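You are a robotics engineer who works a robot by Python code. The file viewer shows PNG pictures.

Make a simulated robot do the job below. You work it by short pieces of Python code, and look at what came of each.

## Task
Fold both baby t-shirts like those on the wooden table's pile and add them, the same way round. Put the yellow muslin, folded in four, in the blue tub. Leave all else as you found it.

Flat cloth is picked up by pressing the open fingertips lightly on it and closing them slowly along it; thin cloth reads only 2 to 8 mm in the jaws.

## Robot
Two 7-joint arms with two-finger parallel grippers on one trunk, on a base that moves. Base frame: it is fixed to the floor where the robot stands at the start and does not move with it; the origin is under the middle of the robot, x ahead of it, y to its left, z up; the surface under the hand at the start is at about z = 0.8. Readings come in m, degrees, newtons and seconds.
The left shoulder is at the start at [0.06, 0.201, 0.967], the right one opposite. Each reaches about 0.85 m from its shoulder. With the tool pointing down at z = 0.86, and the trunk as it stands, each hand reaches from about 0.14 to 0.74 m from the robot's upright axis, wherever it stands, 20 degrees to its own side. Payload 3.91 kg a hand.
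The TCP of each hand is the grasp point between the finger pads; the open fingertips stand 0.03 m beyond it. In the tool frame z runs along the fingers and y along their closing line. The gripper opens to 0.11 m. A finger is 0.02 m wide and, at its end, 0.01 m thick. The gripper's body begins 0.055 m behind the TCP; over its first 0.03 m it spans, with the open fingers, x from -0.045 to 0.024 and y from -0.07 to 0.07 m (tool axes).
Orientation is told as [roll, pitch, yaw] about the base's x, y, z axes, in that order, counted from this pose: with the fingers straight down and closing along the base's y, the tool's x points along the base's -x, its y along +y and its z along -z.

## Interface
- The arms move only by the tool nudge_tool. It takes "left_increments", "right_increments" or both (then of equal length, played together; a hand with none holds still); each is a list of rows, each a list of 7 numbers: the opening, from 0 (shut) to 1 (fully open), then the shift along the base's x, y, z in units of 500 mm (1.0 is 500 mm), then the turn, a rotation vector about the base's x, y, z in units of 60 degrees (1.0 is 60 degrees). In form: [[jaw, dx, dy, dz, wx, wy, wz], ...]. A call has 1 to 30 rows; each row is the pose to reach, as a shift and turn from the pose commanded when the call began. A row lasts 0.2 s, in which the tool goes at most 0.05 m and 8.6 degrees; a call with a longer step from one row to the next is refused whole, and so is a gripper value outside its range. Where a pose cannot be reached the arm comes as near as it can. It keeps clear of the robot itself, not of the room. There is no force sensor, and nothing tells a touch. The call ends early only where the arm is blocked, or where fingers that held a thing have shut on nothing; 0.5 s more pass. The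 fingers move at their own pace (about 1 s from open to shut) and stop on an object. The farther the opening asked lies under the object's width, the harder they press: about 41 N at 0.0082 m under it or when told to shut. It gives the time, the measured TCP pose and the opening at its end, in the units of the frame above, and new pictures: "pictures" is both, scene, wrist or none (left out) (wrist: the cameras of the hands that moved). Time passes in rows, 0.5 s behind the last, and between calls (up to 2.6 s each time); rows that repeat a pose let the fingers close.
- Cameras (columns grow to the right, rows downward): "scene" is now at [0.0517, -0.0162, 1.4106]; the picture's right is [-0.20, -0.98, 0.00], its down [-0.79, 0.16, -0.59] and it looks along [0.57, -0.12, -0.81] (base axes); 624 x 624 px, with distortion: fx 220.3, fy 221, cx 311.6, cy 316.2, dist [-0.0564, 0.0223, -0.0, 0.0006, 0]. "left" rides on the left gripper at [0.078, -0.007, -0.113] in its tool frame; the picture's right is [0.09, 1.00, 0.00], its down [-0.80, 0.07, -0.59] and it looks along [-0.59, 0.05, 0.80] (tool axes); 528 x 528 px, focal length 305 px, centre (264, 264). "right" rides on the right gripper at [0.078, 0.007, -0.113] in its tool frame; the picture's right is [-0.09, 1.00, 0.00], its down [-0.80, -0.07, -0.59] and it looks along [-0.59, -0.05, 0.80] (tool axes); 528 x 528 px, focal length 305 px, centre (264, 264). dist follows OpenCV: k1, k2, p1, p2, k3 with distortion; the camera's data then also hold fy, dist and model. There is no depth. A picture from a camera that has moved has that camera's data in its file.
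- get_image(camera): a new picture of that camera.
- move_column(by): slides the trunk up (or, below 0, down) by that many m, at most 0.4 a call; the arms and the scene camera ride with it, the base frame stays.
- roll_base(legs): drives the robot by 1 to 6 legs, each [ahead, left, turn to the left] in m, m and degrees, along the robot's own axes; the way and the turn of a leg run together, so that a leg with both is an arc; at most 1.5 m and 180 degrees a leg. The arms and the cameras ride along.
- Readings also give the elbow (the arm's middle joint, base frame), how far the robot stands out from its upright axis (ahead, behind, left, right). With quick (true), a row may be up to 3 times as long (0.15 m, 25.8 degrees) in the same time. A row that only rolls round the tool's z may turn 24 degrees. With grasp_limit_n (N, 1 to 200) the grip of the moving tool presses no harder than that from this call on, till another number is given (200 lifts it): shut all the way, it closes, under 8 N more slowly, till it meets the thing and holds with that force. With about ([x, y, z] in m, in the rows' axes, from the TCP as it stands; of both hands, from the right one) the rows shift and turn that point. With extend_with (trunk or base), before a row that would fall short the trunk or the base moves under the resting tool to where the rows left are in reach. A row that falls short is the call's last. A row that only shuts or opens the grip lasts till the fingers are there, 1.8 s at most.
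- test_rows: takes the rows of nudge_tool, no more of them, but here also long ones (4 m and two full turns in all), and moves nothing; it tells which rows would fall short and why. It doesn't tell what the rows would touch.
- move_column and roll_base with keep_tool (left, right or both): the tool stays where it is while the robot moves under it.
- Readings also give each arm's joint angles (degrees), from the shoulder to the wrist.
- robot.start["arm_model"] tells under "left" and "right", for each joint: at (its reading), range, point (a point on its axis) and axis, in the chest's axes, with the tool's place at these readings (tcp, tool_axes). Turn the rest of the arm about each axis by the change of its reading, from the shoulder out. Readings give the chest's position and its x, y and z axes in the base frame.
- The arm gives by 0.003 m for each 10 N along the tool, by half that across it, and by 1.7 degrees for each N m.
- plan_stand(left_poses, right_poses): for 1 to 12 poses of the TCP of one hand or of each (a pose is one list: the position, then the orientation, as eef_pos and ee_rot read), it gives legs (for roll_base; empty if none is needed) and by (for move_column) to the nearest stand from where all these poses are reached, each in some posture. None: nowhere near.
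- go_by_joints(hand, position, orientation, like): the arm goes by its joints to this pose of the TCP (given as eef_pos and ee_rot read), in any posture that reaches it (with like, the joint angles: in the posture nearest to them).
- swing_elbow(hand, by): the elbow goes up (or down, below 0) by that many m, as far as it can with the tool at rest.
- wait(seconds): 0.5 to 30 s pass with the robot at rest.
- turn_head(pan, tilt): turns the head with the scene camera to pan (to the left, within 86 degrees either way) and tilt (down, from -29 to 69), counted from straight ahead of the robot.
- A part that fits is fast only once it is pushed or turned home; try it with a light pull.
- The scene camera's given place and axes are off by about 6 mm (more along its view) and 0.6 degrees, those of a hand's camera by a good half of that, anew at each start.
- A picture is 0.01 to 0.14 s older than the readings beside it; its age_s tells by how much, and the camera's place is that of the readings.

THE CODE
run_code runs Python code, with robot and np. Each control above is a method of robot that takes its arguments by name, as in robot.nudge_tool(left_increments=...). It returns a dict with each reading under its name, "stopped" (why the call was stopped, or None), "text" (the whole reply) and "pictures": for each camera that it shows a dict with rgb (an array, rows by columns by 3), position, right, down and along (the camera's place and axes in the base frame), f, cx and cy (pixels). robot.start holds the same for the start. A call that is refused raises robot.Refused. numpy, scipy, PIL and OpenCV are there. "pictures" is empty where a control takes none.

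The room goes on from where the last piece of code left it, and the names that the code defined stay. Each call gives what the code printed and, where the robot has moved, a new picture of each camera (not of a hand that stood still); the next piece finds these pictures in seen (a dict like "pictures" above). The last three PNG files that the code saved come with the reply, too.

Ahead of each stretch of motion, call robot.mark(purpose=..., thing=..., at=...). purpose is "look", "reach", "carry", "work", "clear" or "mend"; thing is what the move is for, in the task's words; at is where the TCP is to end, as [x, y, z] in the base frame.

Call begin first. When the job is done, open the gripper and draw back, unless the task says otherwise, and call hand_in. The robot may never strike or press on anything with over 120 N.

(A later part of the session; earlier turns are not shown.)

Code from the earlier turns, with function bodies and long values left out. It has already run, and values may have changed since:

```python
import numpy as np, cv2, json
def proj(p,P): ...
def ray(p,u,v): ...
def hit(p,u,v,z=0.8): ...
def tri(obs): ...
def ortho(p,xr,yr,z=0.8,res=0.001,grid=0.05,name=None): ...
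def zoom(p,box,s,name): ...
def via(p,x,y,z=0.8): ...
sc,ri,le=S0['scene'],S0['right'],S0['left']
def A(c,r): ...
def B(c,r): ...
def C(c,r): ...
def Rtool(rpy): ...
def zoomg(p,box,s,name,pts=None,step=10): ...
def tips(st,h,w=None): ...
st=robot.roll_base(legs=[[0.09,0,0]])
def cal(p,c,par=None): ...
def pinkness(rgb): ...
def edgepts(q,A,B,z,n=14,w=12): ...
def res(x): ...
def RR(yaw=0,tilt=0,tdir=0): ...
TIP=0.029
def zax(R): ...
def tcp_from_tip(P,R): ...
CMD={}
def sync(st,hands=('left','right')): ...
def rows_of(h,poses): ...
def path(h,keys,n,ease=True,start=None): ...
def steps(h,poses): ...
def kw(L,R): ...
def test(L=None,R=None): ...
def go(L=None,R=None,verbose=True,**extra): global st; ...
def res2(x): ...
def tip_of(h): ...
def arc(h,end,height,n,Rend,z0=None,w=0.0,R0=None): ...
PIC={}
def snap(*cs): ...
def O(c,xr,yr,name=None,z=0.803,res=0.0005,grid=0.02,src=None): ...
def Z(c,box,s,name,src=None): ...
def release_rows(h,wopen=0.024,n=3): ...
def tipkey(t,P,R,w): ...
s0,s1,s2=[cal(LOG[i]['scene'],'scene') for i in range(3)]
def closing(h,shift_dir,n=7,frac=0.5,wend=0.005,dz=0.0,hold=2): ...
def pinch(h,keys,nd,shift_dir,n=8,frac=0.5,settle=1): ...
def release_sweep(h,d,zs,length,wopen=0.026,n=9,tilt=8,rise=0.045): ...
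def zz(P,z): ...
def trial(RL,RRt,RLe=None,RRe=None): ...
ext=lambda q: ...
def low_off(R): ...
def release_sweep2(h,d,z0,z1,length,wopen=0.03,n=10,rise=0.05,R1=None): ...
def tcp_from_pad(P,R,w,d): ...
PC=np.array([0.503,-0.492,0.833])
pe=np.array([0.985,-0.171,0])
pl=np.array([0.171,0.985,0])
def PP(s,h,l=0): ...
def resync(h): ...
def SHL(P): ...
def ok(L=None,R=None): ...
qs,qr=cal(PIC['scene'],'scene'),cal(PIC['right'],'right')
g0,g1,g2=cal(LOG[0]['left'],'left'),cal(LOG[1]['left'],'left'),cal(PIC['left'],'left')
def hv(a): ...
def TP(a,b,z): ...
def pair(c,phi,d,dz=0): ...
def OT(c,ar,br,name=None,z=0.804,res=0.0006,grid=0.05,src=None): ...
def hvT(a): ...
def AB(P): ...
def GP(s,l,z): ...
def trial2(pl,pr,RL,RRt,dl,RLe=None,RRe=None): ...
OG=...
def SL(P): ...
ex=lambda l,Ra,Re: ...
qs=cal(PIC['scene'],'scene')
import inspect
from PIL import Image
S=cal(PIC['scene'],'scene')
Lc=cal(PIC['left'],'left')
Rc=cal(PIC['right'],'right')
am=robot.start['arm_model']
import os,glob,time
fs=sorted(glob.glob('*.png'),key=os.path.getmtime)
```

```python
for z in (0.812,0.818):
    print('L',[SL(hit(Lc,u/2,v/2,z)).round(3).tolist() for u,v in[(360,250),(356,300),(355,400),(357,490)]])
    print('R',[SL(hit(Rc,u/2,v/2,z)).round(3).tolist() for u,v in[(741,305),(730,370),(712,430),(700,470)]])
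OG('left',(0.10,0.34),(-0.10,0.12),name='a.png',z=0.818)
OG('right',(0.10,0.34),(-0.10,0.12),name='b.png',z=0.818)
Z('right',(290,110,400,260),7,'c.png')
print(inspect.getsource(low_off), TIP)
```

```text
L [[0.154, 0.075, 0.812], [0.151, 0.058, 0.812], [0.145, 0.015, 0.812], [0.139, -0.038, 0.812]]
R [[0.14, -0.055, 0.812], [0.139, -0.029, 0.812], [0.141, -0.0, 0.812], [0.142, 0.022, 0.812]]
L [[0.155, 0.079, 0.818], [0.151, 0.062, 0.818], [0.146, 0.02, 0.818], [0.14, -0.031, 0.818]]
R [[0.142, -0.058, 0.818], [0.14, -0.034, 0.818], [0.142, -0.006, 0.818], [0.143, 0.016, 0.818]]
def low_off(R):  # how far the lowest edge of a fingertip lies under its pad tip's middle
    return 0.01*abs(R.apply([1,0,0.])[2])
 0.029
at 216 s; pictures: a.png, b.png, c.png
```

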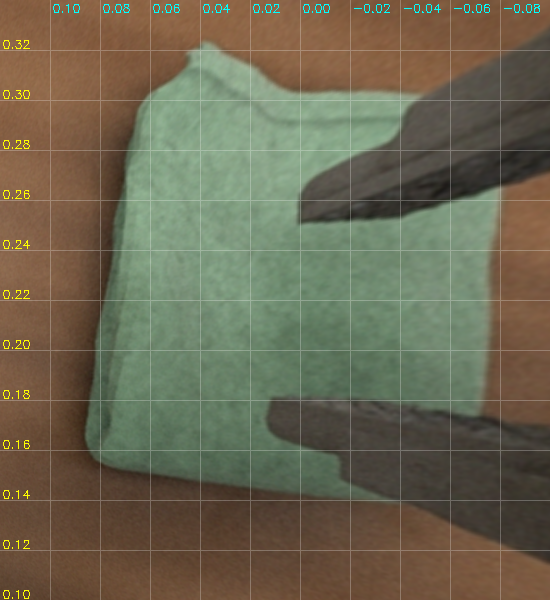

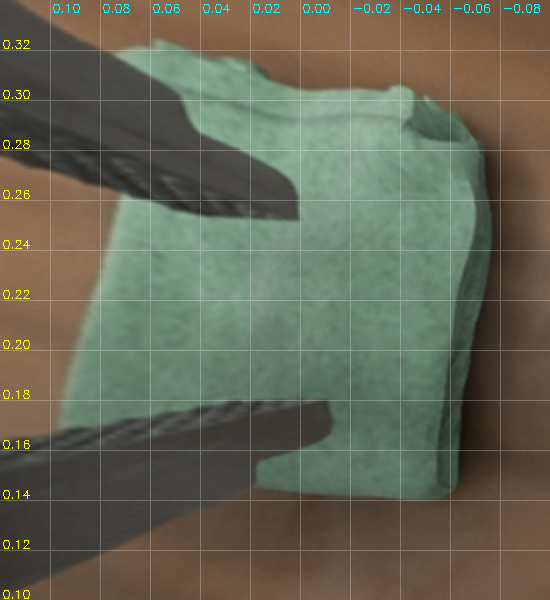

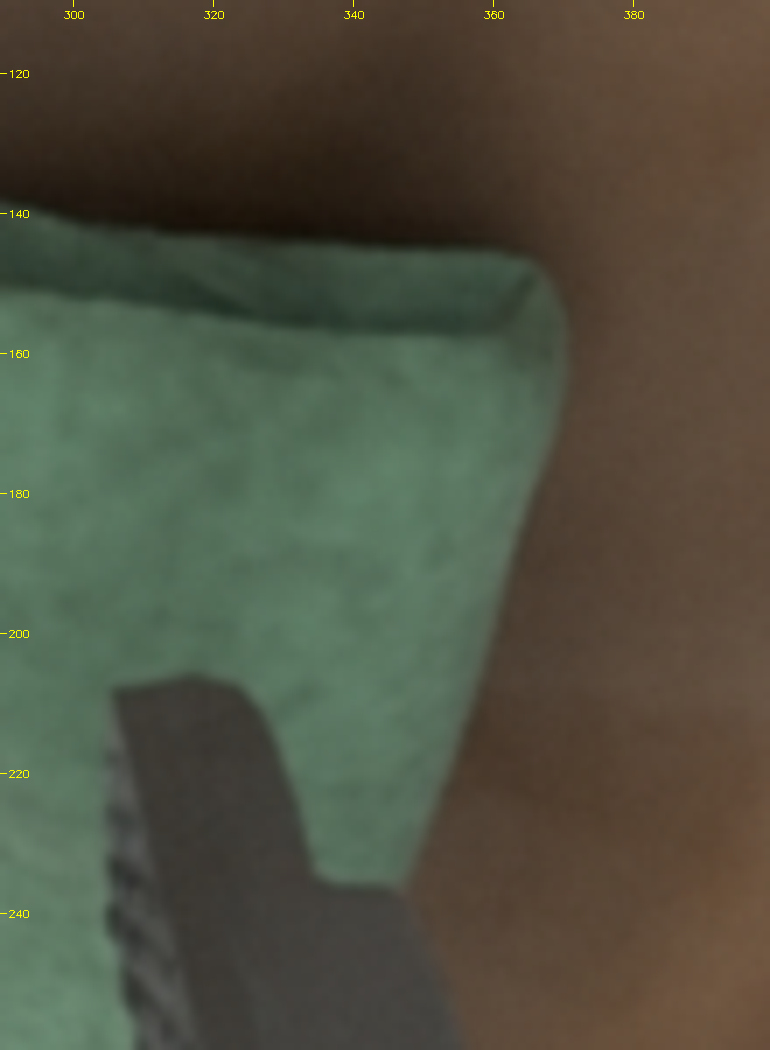

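```python
ortho(g1,(0.66,1.02),(0.0,0.38),z=0.806,res=0.0004,grid=0.04,name='a.png')
ortho(s1,(0.66,1.02),(0.0,0.38),z=0.806,res=0.0004,grid=0.04,name='b.png')
Image.fromarray(g1['rgb']).resize((1056,1056),Image.LANCZOS).save('c.png')
```

```text
at 216 s; pictures: a.png, b.png, c.png
```

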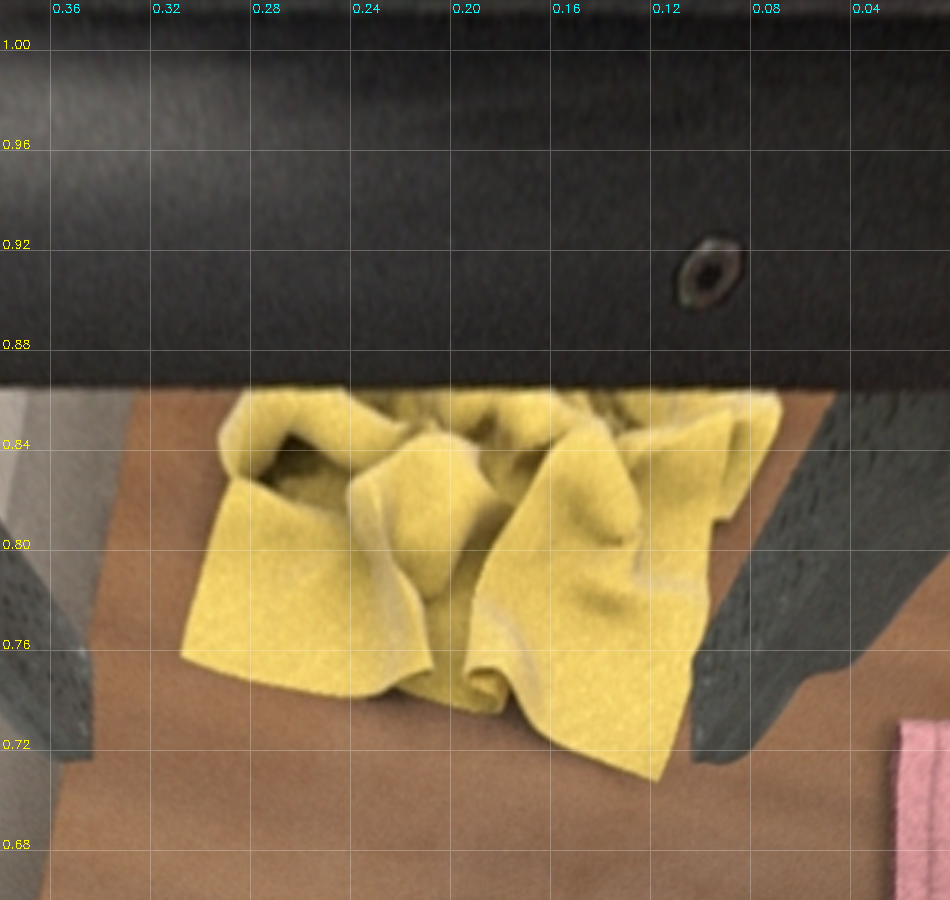

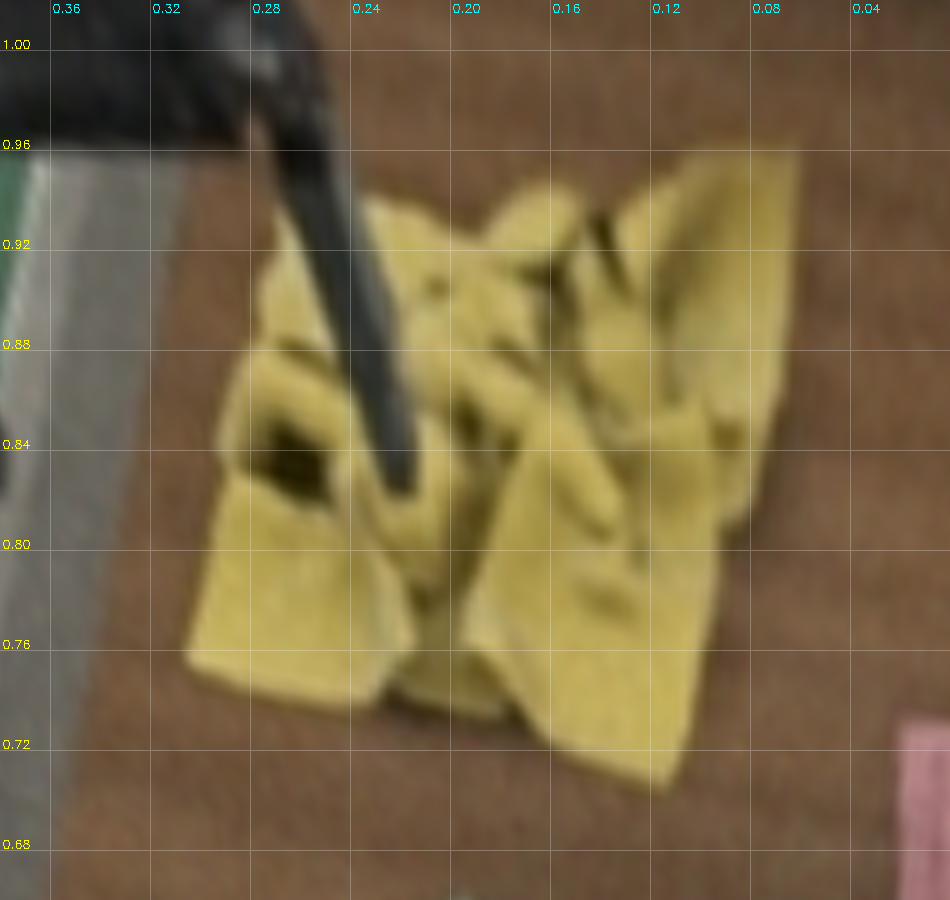

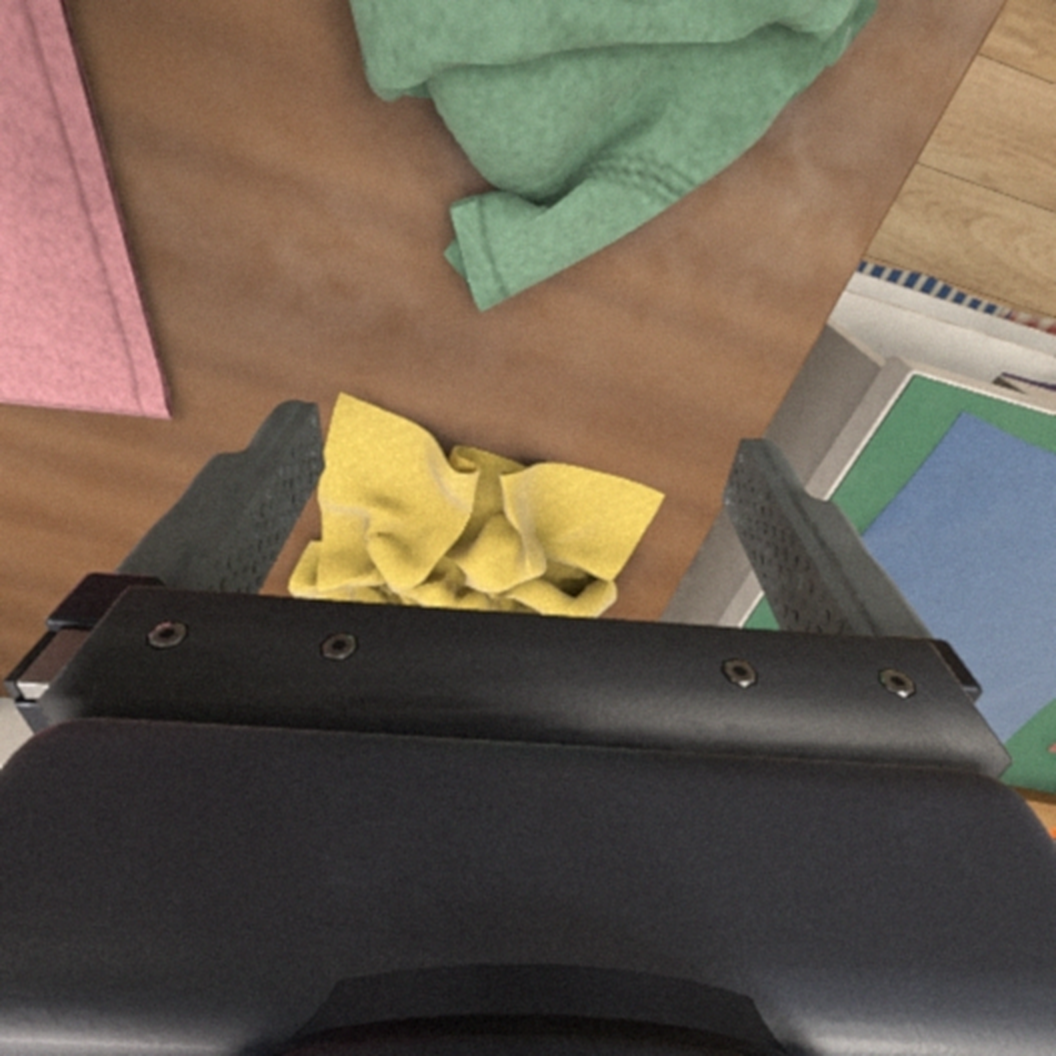

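```python
ga=-2.4
Rg=RR(90+ga,40,ga); w=0.04
Pp=GP(0.151,0.011,0.8095)
pf=tcp_from_pad(Pp,Rg,w,hv(ga))
yup=Rg.apply([0,1,0.]); yup=yup if yup[2]>0 else -yup
keys=[(0.6,pf-hv(ga)*0.022+[0,-0.004,0.036],Rg,w),(1,pf,Rg,w)]
Rr=pinch('right',keys,12,-yup,n=7)
RLm=RR(0,10,-11)*RR(-101,15,-101)
Lr=path('left',[tipkey(1,np.array([0.745,0.275,0.91]),RLm,0.036)],16)
Lr+= [Lr[-1]]*(len(Rr)-len(Lr))
print(len(Rr),np.round(pf,3),np.round(Pp,3))
if ok(Lr,Rr):
    robot.mark(purpose='reach',thing='green baby t-shirt (fold edge)',at=[float(x) for x in Rr[-1][0]])
    go(Lr,Rr)
```

```text
22 [ 0.628 -0.152  0.845] [ 0.631 -0.152  0.81 ]
left pos [0.7405, 0.2836, 0.9387] err mm [-1.2  0.3  1.1] rot [10.2, -15.0, -103.4] w 0.0382 q [29.9, 67.5, 87.4, 43.6, -77.2, 98.8, -88.7]
right pos [0.6135, -0.1503, 0.8356] err mm [-0.9  1.1  2.3] rot [-40.0, 0.4, 87.7] w 0.0089 q [-47.6, 44.0, -46.6, 118.4, -5.2, -7.5, -69.7]
at 226 s; pictures: scene, right, left
```

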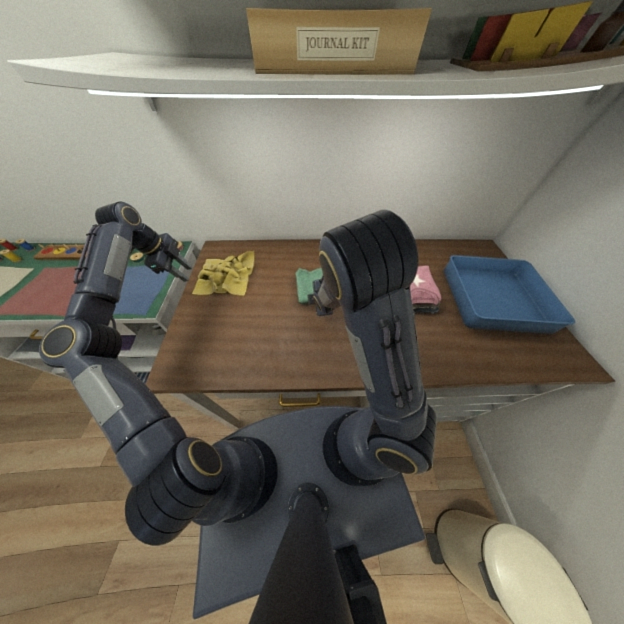

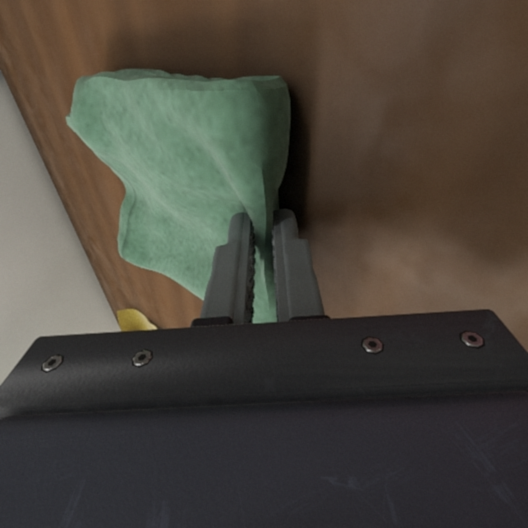

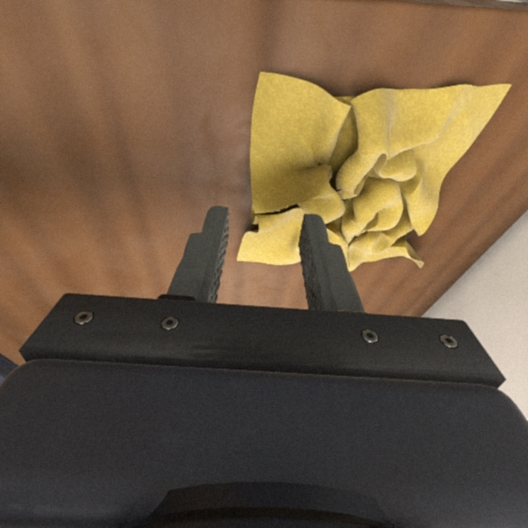

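```python
snap()
Z('right',(40,40,340,340),3.4,'a.png')
OG('right',(0.10,0.34),(-0.10,0.12),name='b.png',z=0.818)
Z('scene',(270,230,460,340),5.5,'c.png')
```

```text
at 226 s; pictures: a.png, b.png, c.png
```

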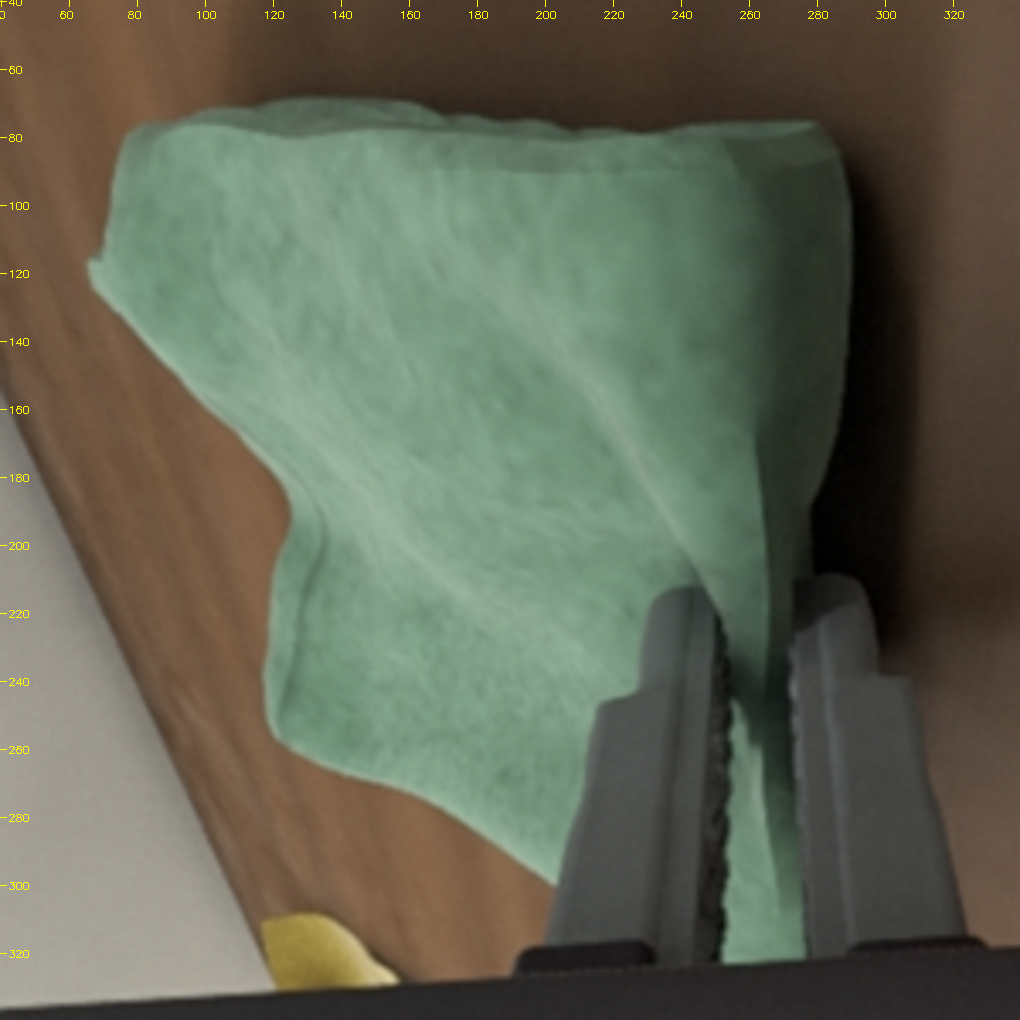

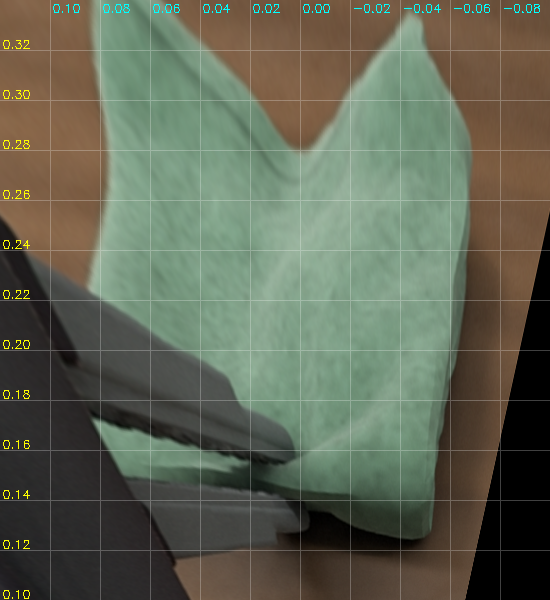

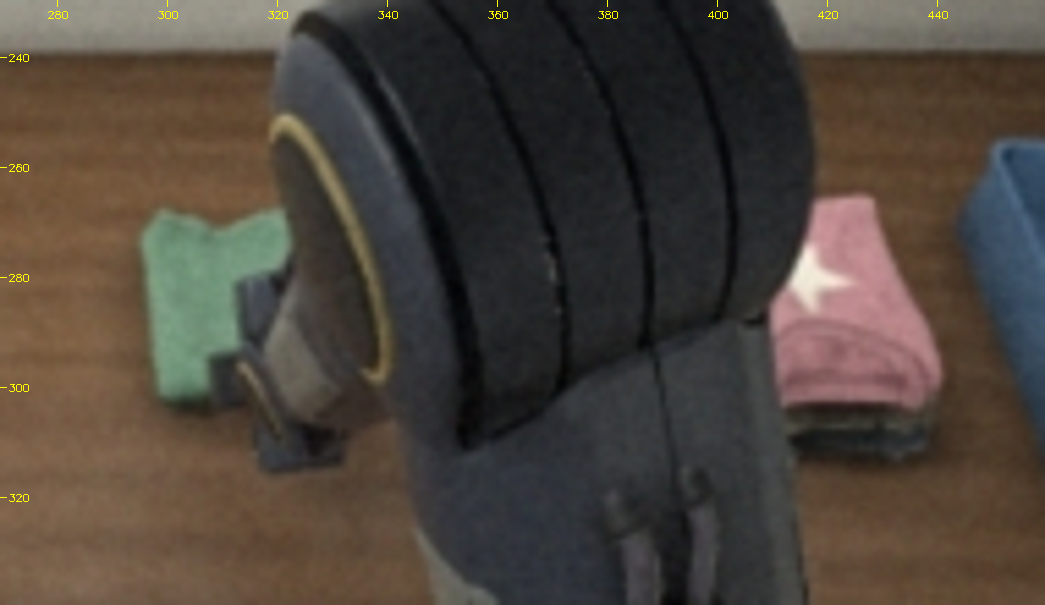

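```python
pa=np.degrees(np.arctan2(pe[1],pe[0])); print(pa)
Rh=RR(90+pa,12,pa+180)
keys=[tipkey(0.2,np.array([0.652,-0.155,0.88]),RR(90+ga,27,ga),0),
      tipkey(0.45,np.array([0.66,-0.185,0.995]),RR(86,8,-4),0),
      tipkey(0.72,np.array([0.595,-0.34,1.045]),RR(83,3,173),0),
      tipkey(1,PP(0.012,0.205),Rh,0)]
Rr=path('right',keys,22)
if ok(None,Rr):
    robot.mark(purpose='carry',thing='green baby t-shirt',at=[float(x) for x in Rr[-1][0]])
    go(None,Rr)
    snap()
    Z('scene',(340,200,500,350),6.5,'a.png')
    Image.fromarray(PIC['right']['rgb']).resize((1056,1056),Image.LANCZOS).save('b.png')
```

```text
-9.848622383138984
right pos [0.5204, -0.4952, 1.0678] err mm [-0.4 -0.1  1.4] rot [12.1, -0.1, 80.5] w 0.008 q [1.6, 29.5, -44.5, 49.7, -1.0, 105.4, -120.5]
at 231 s; pictures: scene, right, a.png, b.png
```

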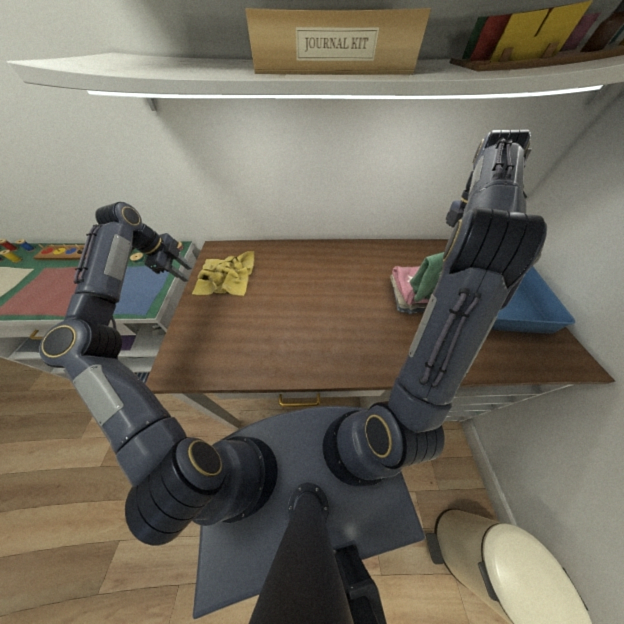

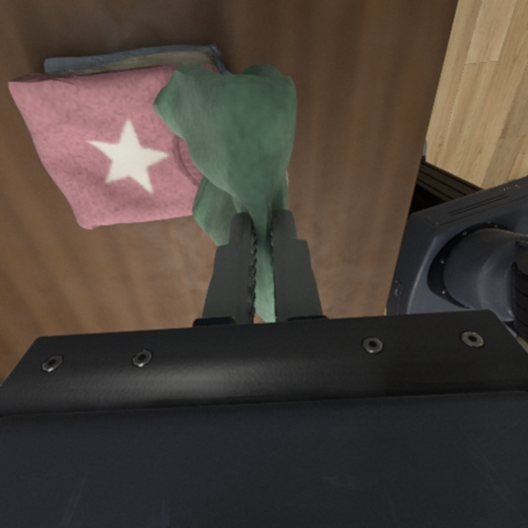

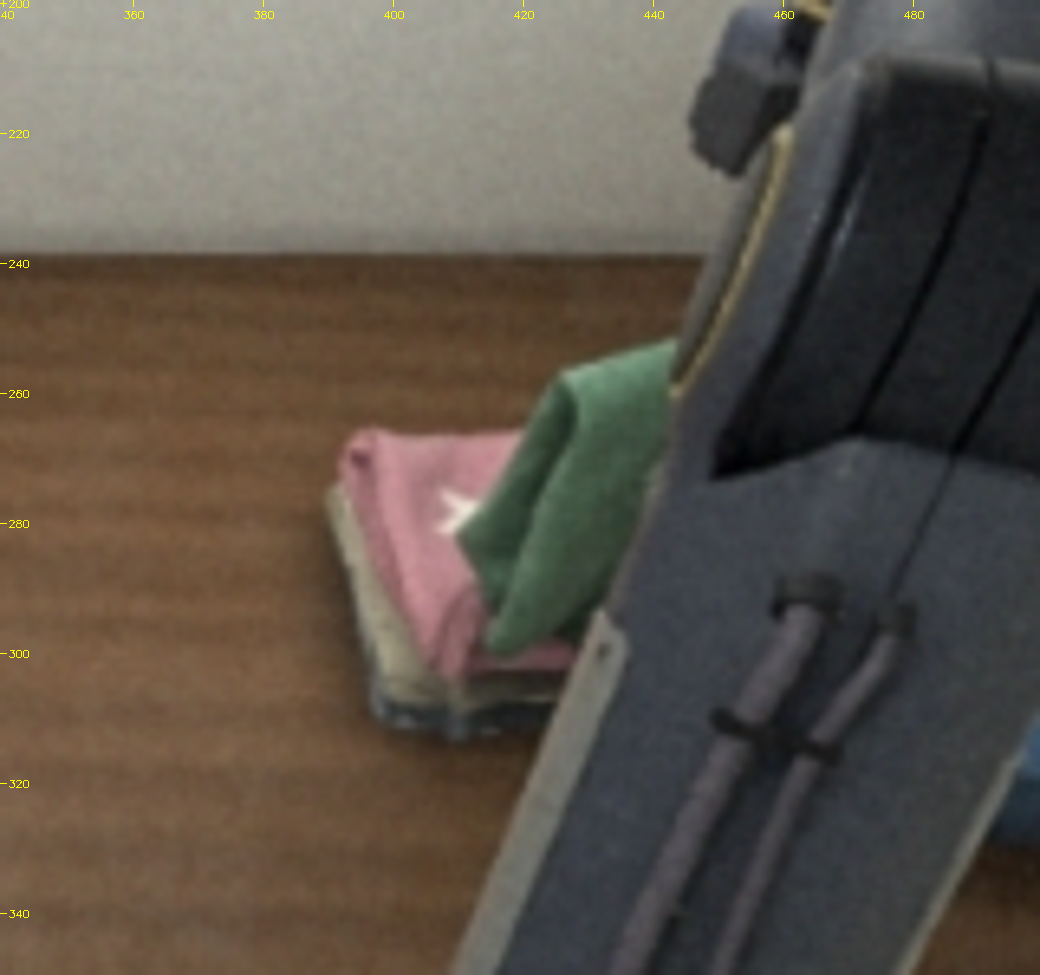

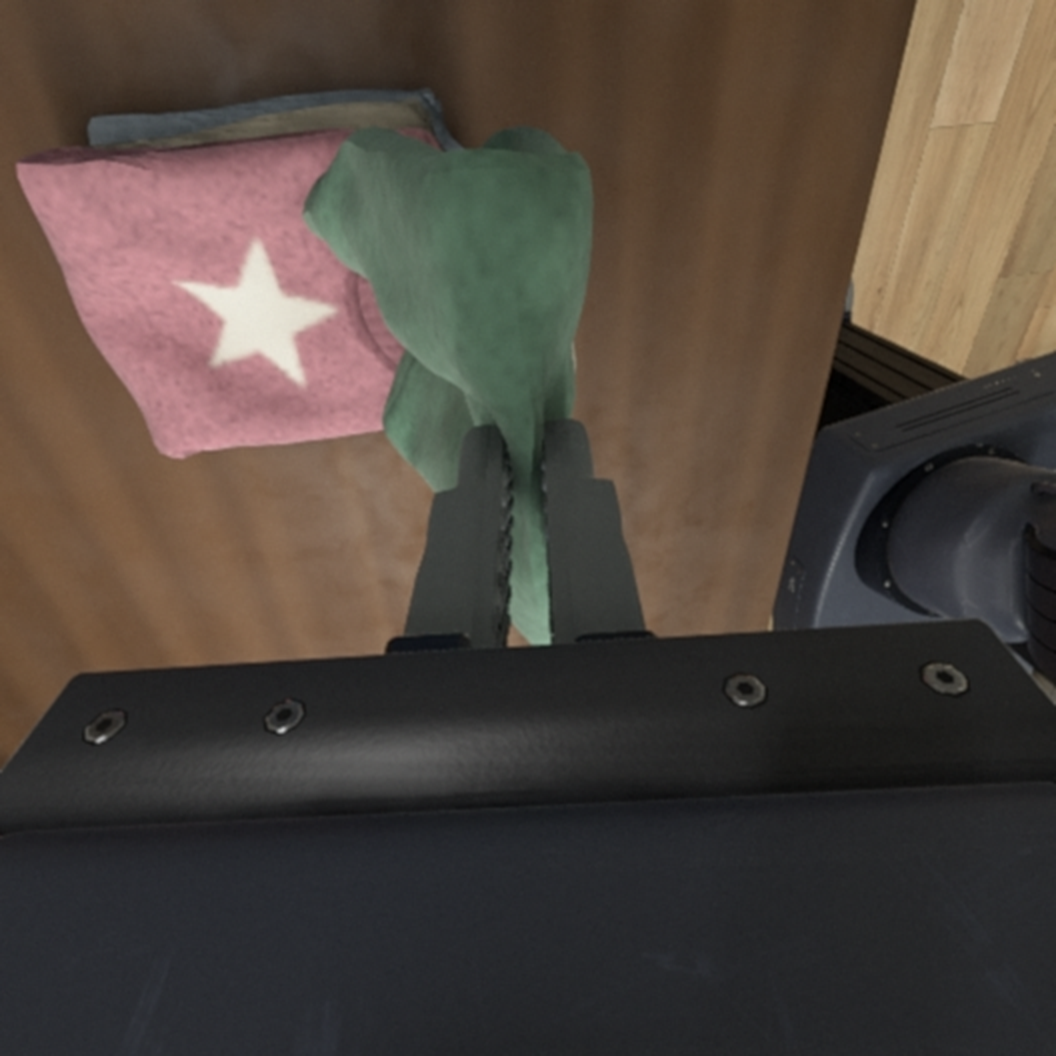

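```python
snap()
print(st['right_eef_pos'],st['right_gripper_width'],CMD['right']['p'])
S=cal(PIC['scene'],'scene'); Rc=cal(PIC['right'],'right')
X,e=tri([(S,410,282),(Rc,192,212)]); print('hem left',SHL(X),e)
for h in (0.05,0.065,0.08):
    print(h,'hemR',SHL(hit(Rc,152,105,0.833+h)),'hemL',SHL(hit(Rc,192,212,0.833+h)),'shR',SHL(hit(Rc,262,64,0.833+h)),'shL',SHL(hit(S,416,299,0.833+h)))
def OP(c,sr,lr,name=None,z=0.86,res=0.0004,grid=0.02,src=None):
    q=dict(cal((src or PIC)[c],c)); M=np.array([pe,pl,[0,0,1]])
    q['position']=M@(q['position']-zz(PC,0))
    for kk in('right','down','along'): q[kk]=M@q[kk]
    return ortho(q,sr,lr,z=z,res=res,grid=grid,name=name)
OP('right',(-0.06,0.22),(-0.12,0.12),name='a.png',z=0.858)
OP('scene',(-0.06,0.22),(-0.12,0.12),name='b.png',z=0.858)
for a,b in (((396,266),(88,228)),((408,303),None)):
    if b: X,e=tri([(S,*a),(Rc,*b)]); print('pink far left',SHL(X),e)
```

```text
[0.5204, -0.4952, 1.0678] 0.008 [ 0.5208 -0.4951  1.0664]
hem left [0.054 0.065 0.05 ] [array([0.1, 0.1]), array([-0.2,  0.3])]
0.05 hemR [ 0.066  0.05  -0.041] hemL [0.055 0.05  0.057] shR [-0.027  0.05  -0.061] shL [-0.006  0.05   0.043]
0.065 hemR [ 0.065  0.065 -0.043] hemL [0.054 0.065 0.05 ] shR [-0.024  0.065 -0.061] shL [-0.019  0.065  0.053]
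0.08 hemR [ 0.063  0.08  -0.045] hemL [0.053 0.08  0.043] shR [-0.02   0.08  -0.062] shL [-0.031  0.08   0.064]
pink far left [0.16  0.04  0.061] [array([0.2, 0.3]), array([-0.9,  1. ])]
at 233 s; pictures: a.png, b.png
```

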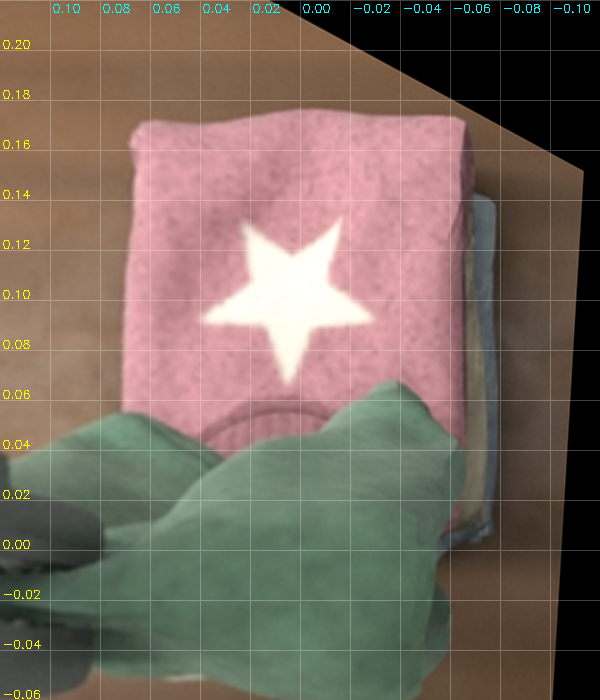

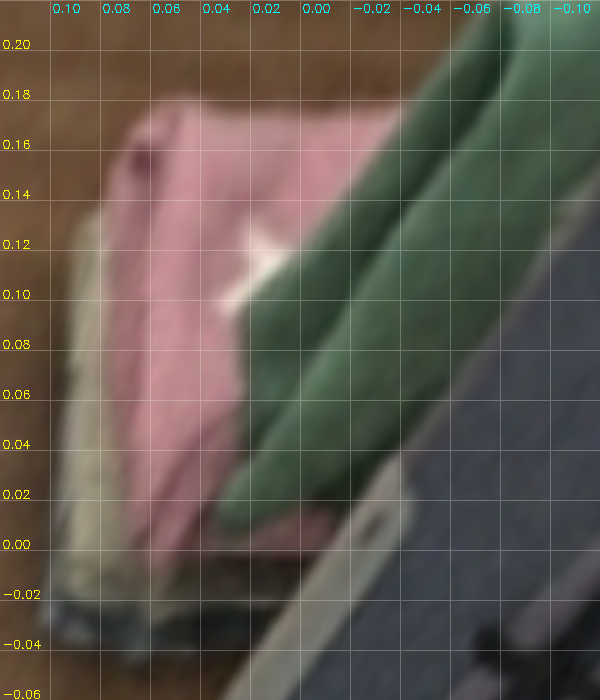

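```python
h0=0.028
def Rt(t): return RR(90+pa,t,pa+180)
pts=[(0.2,-0.022,0.156,20),(0.32,-0.012,0.140,22),(0.46,0.025,0.139,20),(0.64,0.075,0.125,16),(0.83,0.118,0.086,12),(1,0.136,0.040,9)]
keys=[tipkey(t,PP(s,h0+h,0.001),Rt(tl),0) for t,s,h,tl in pts]
Rr=path('right',keys,24)
if ok(None,Rr):
    robot.mark(purpose='carry',thing='green baby t-shirt onto the pile',at=[float(x) for x in Rr[-1][0]])
    go(None,Rr)
    snap()
    Z('scene',(360,220,480,340),8,'a.png')
    Image.fromarray(PIC['right']['rgb']).resize((1056,1056),Image.LANCZOS).save('b.png')
    OP('right',(-0.06,0.22),(-0.12,0.12),name='c.png',z=0.88)
```

```text
right pos [0.6405, -0.5154, 0.9309] err mm [-1.1 -0.4  1.3] rot [9.2, 0.0, 80.5] w 0.0078 q [16.5, 53.7, -35.1, 28.0, 7.6, 99.3, -115.5]
at 238 s; pictures: scene, right, a.png, b.png, c.png
```

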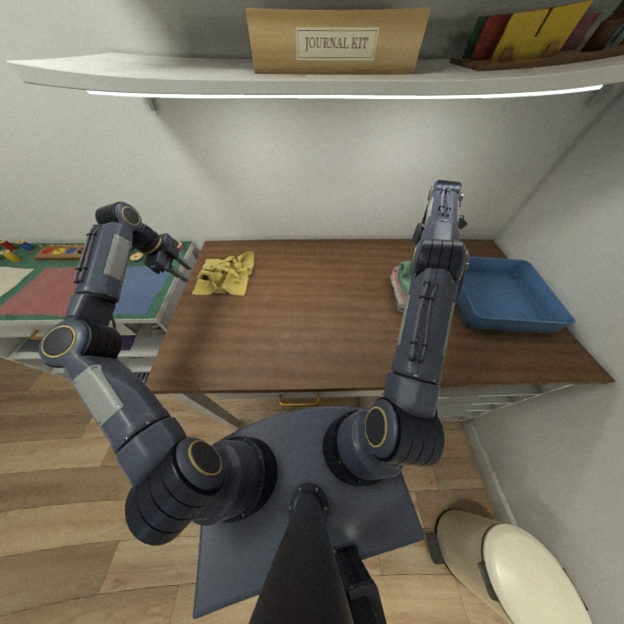

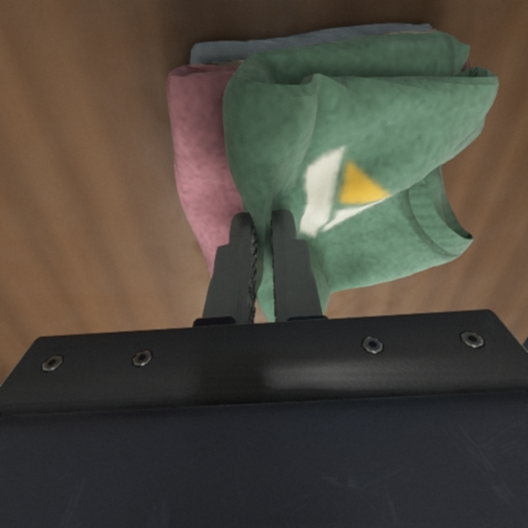

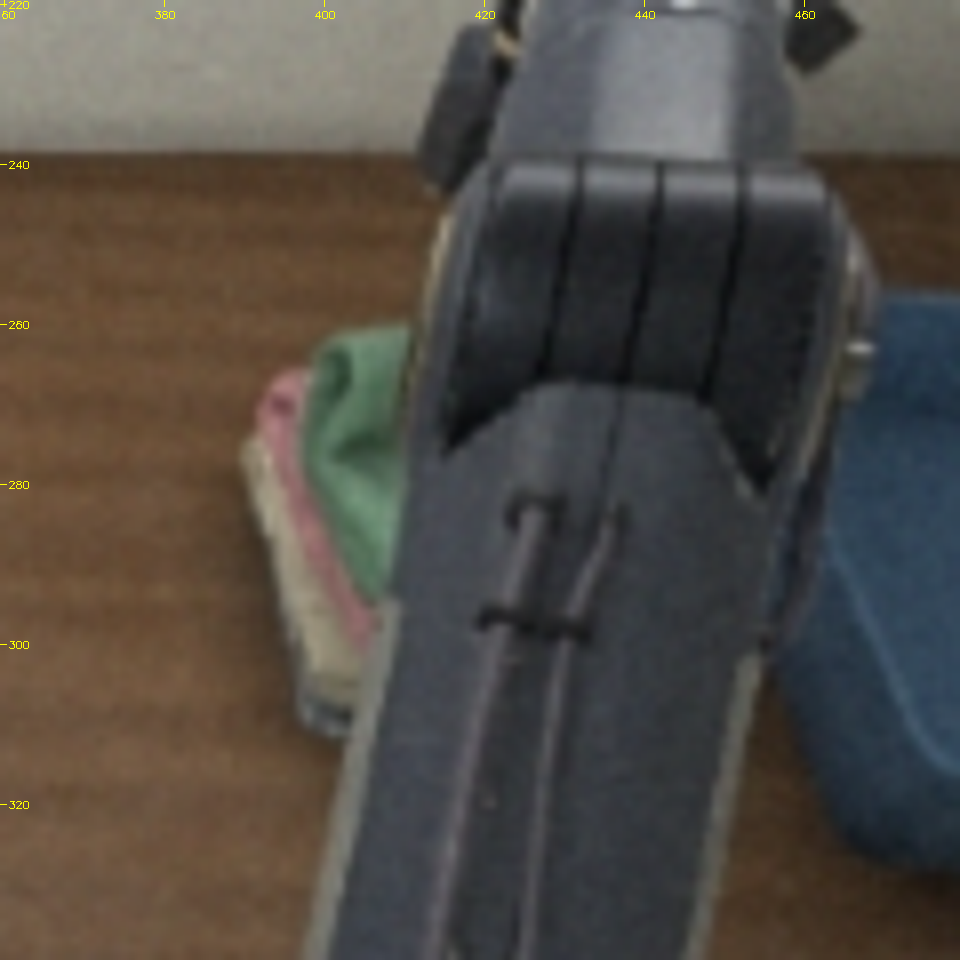

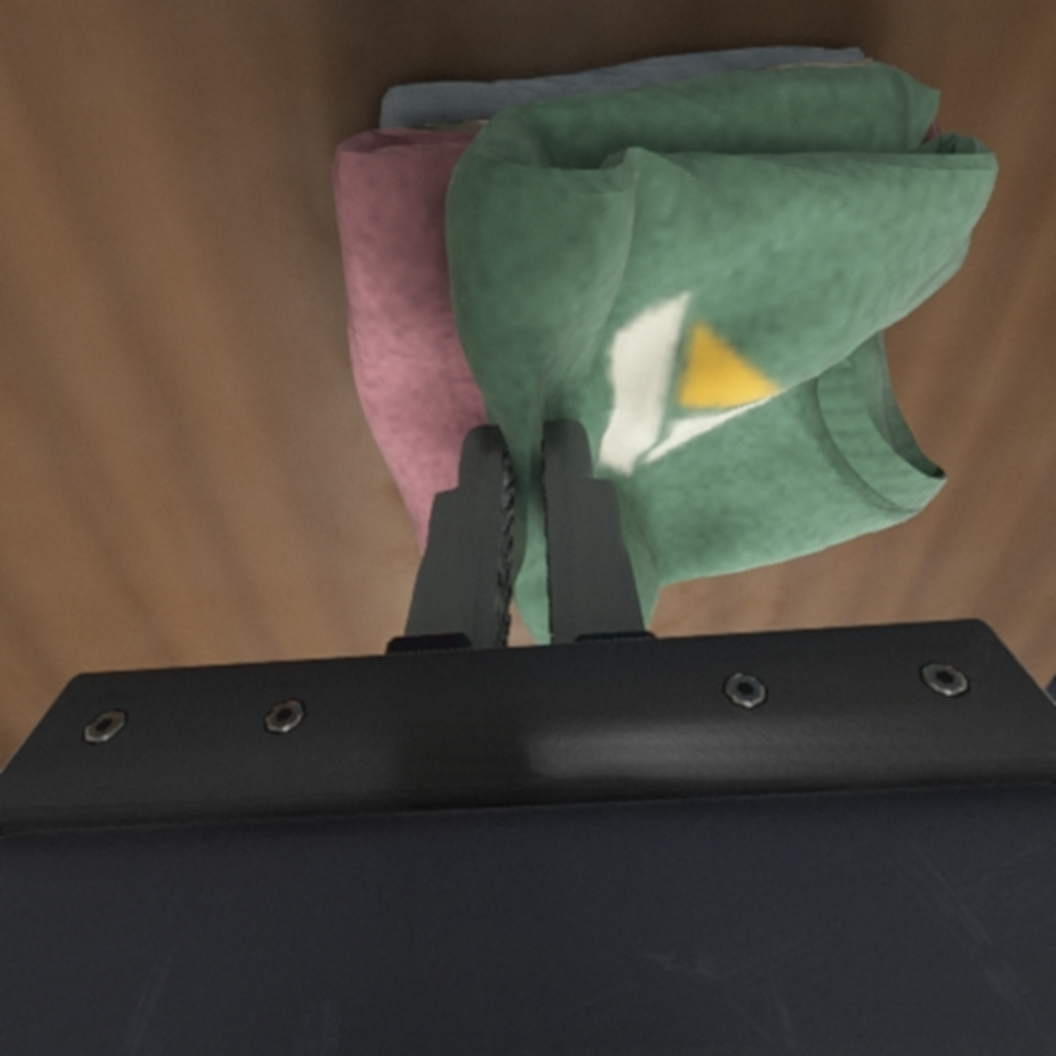

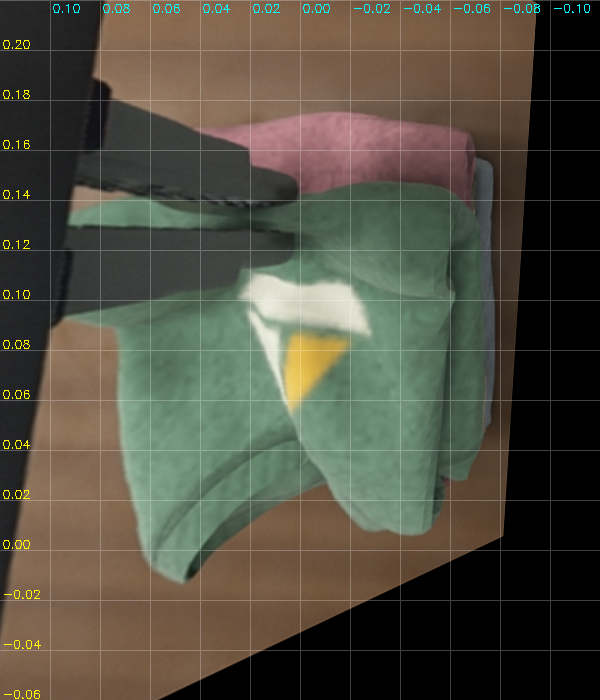

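```python
R7=Rt(7)
rows=path('right',[tipkey(1,PP(0.149,h0+0.029,0.001),R7,0)],4)
y=R7.apply([0,1,0.]); y=y if y@pe>0 else -y
p=np.array(rows[-1][0])
rows+=[(p+y*(w-0.008)/2,R7,w) for w in(0.02,0.032,0.044,0.044)]
if ok(None,rows):
    robot.mark(purpose='carry',thing='green baby t-shirt onto the pile',at=[float(x) for x in rows[-1][0]])
    go(None,rows)
    snap()
    Z('scene',(360,220,480,340),8,'a.png')
    Image.fromarray(PIC['right']['rgb']).resize((1056,1056),Image.LANCZOS).save('b.png')
    OP('right',(-0.06,0.22),(-0.12,0.12),name='c.png',z=0.88)
```

```text
right pos [0.6709, -0.5205, 0.9178] err mm [-0.1 -0.3  1.2] rot [7.3, 0.1, 80.5] w 0.0435 q [23.3, 64.8, -32.5, 4.6, 10.2, 108.1, -112.5]
at 240 s; pictures: scene, right, a.png, b.png, c.png
```

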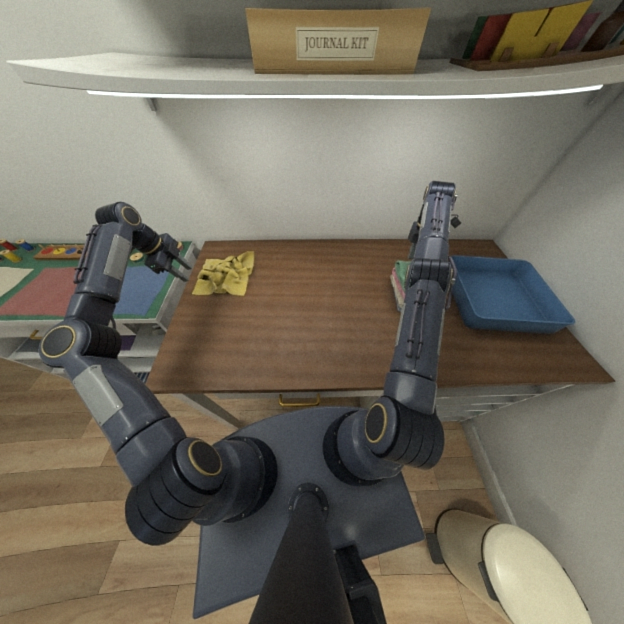

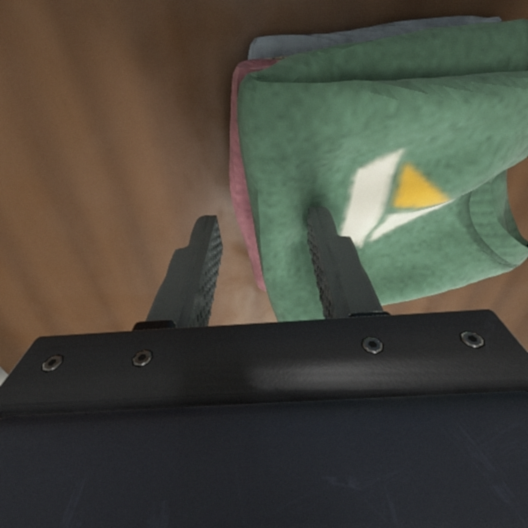

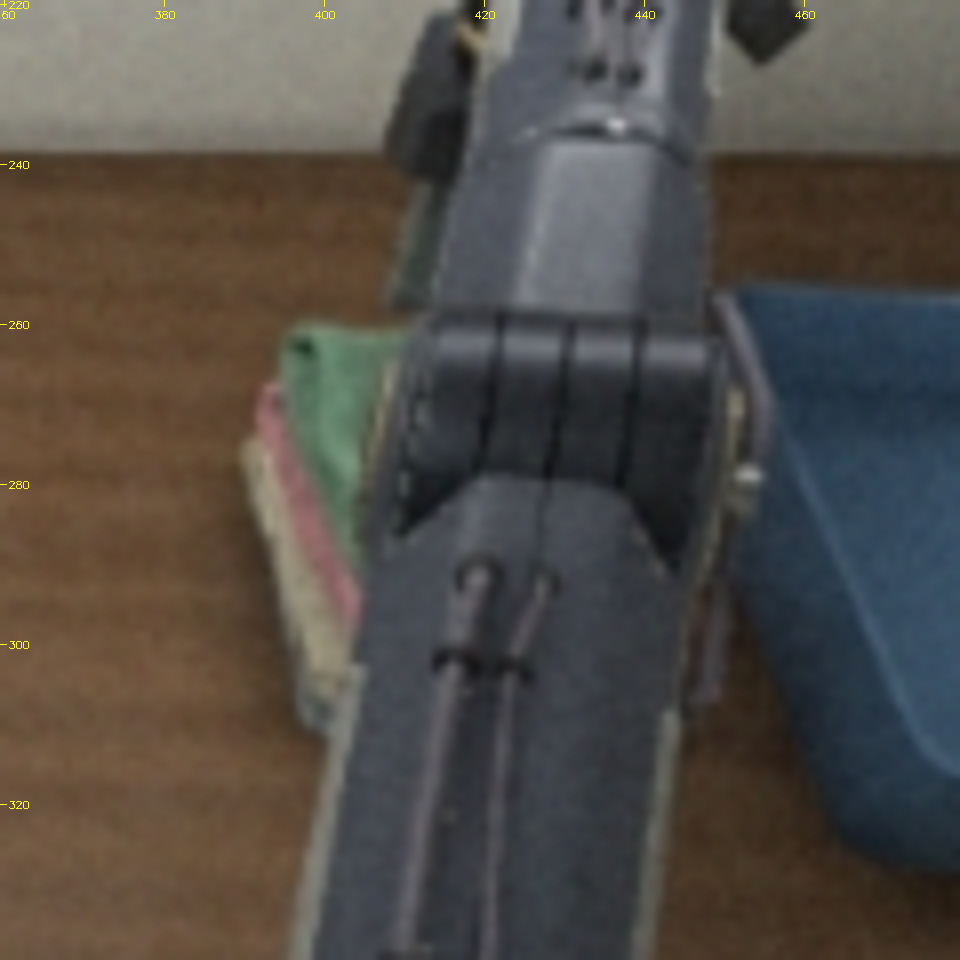

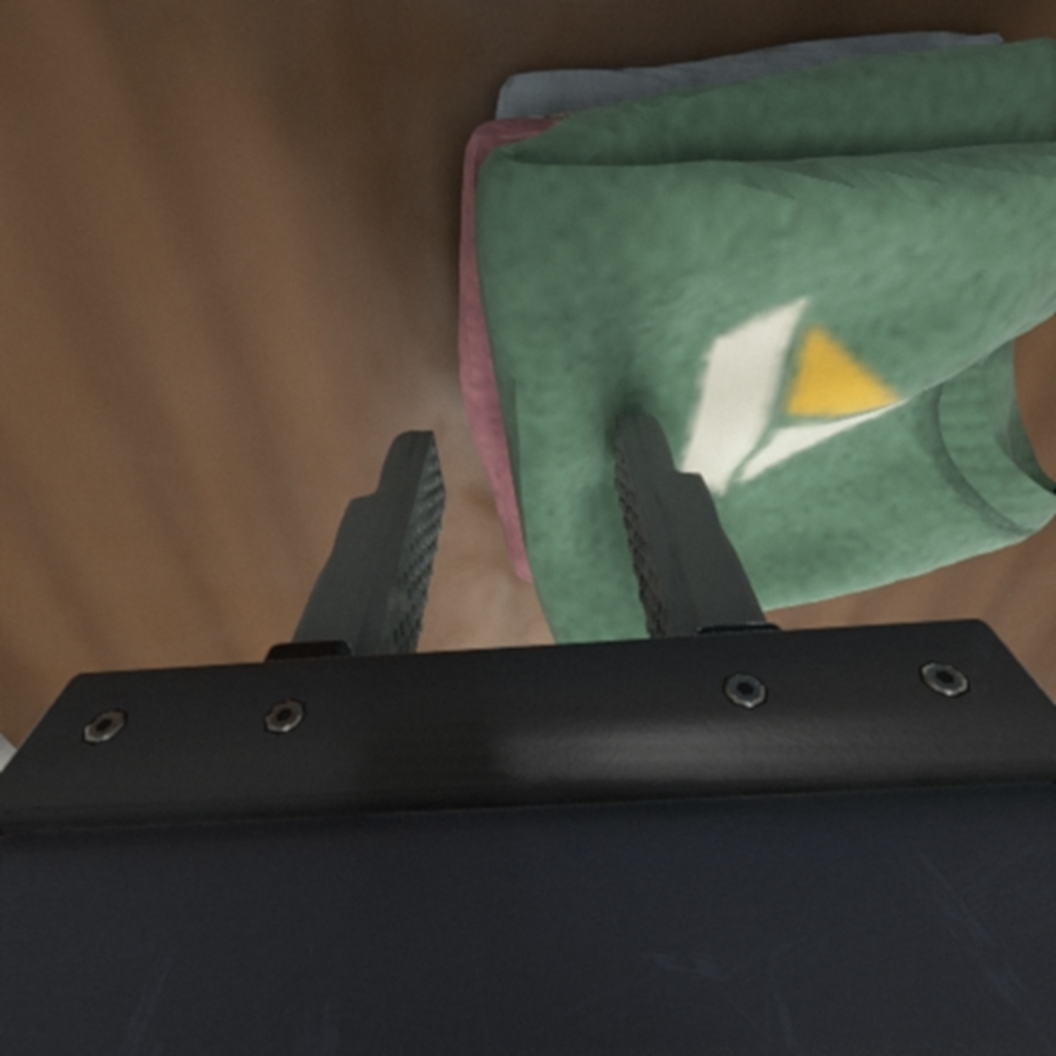

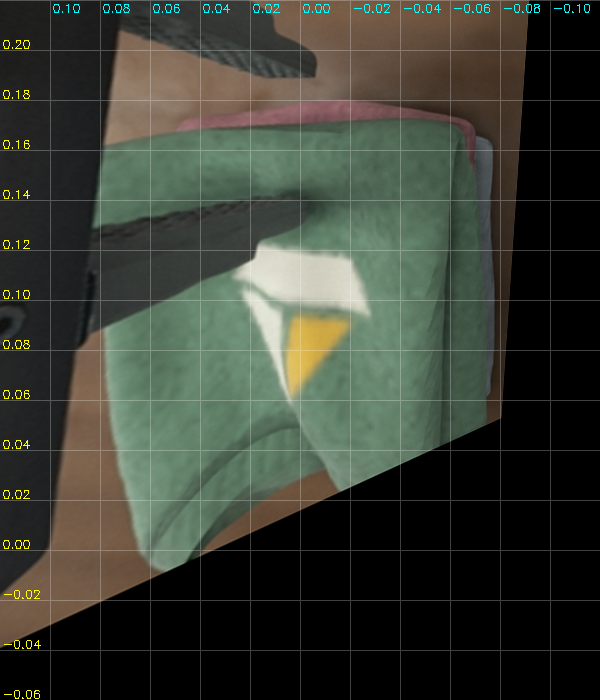

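```python
Rv=RR(90+pa,4,pa)
rows=path('right',[tipkey(0.4,PP(0.162,0.105,0.001),Rt(3),0.044),tipkey(1,PP(0.09,0.17,0.005),Rv,0.044)],8)
if ok(None,rows):
    robot.mark(purpose='clear',thing='green baby t-shirt',at=[float(x) for x in rows[-1][0]])
    go(None,rows)
    snap()
    Z('scene',(360,220,480,340),8,'a.png')
    Image.fromarray(PIC['right']['rgb']).resize((1056,1056),Image.LANCZOS).save('b.png')
    OP('right',(-0.06,0.22),(-0.12,0.12),name='c.png',z=0.885)
```

```text
right pos [0.5897, -0.5024, 1.0327] err mm [-0.8 -0.3  0.8] rot [-3.8, 0.0, 80.5] w 0.0435 q [4.0, 30.7, -39.4, 52.3, 4.9, 87.0, -117.4]
at 242 s; pictures: scene, right, a.png, b.png, c.png
```

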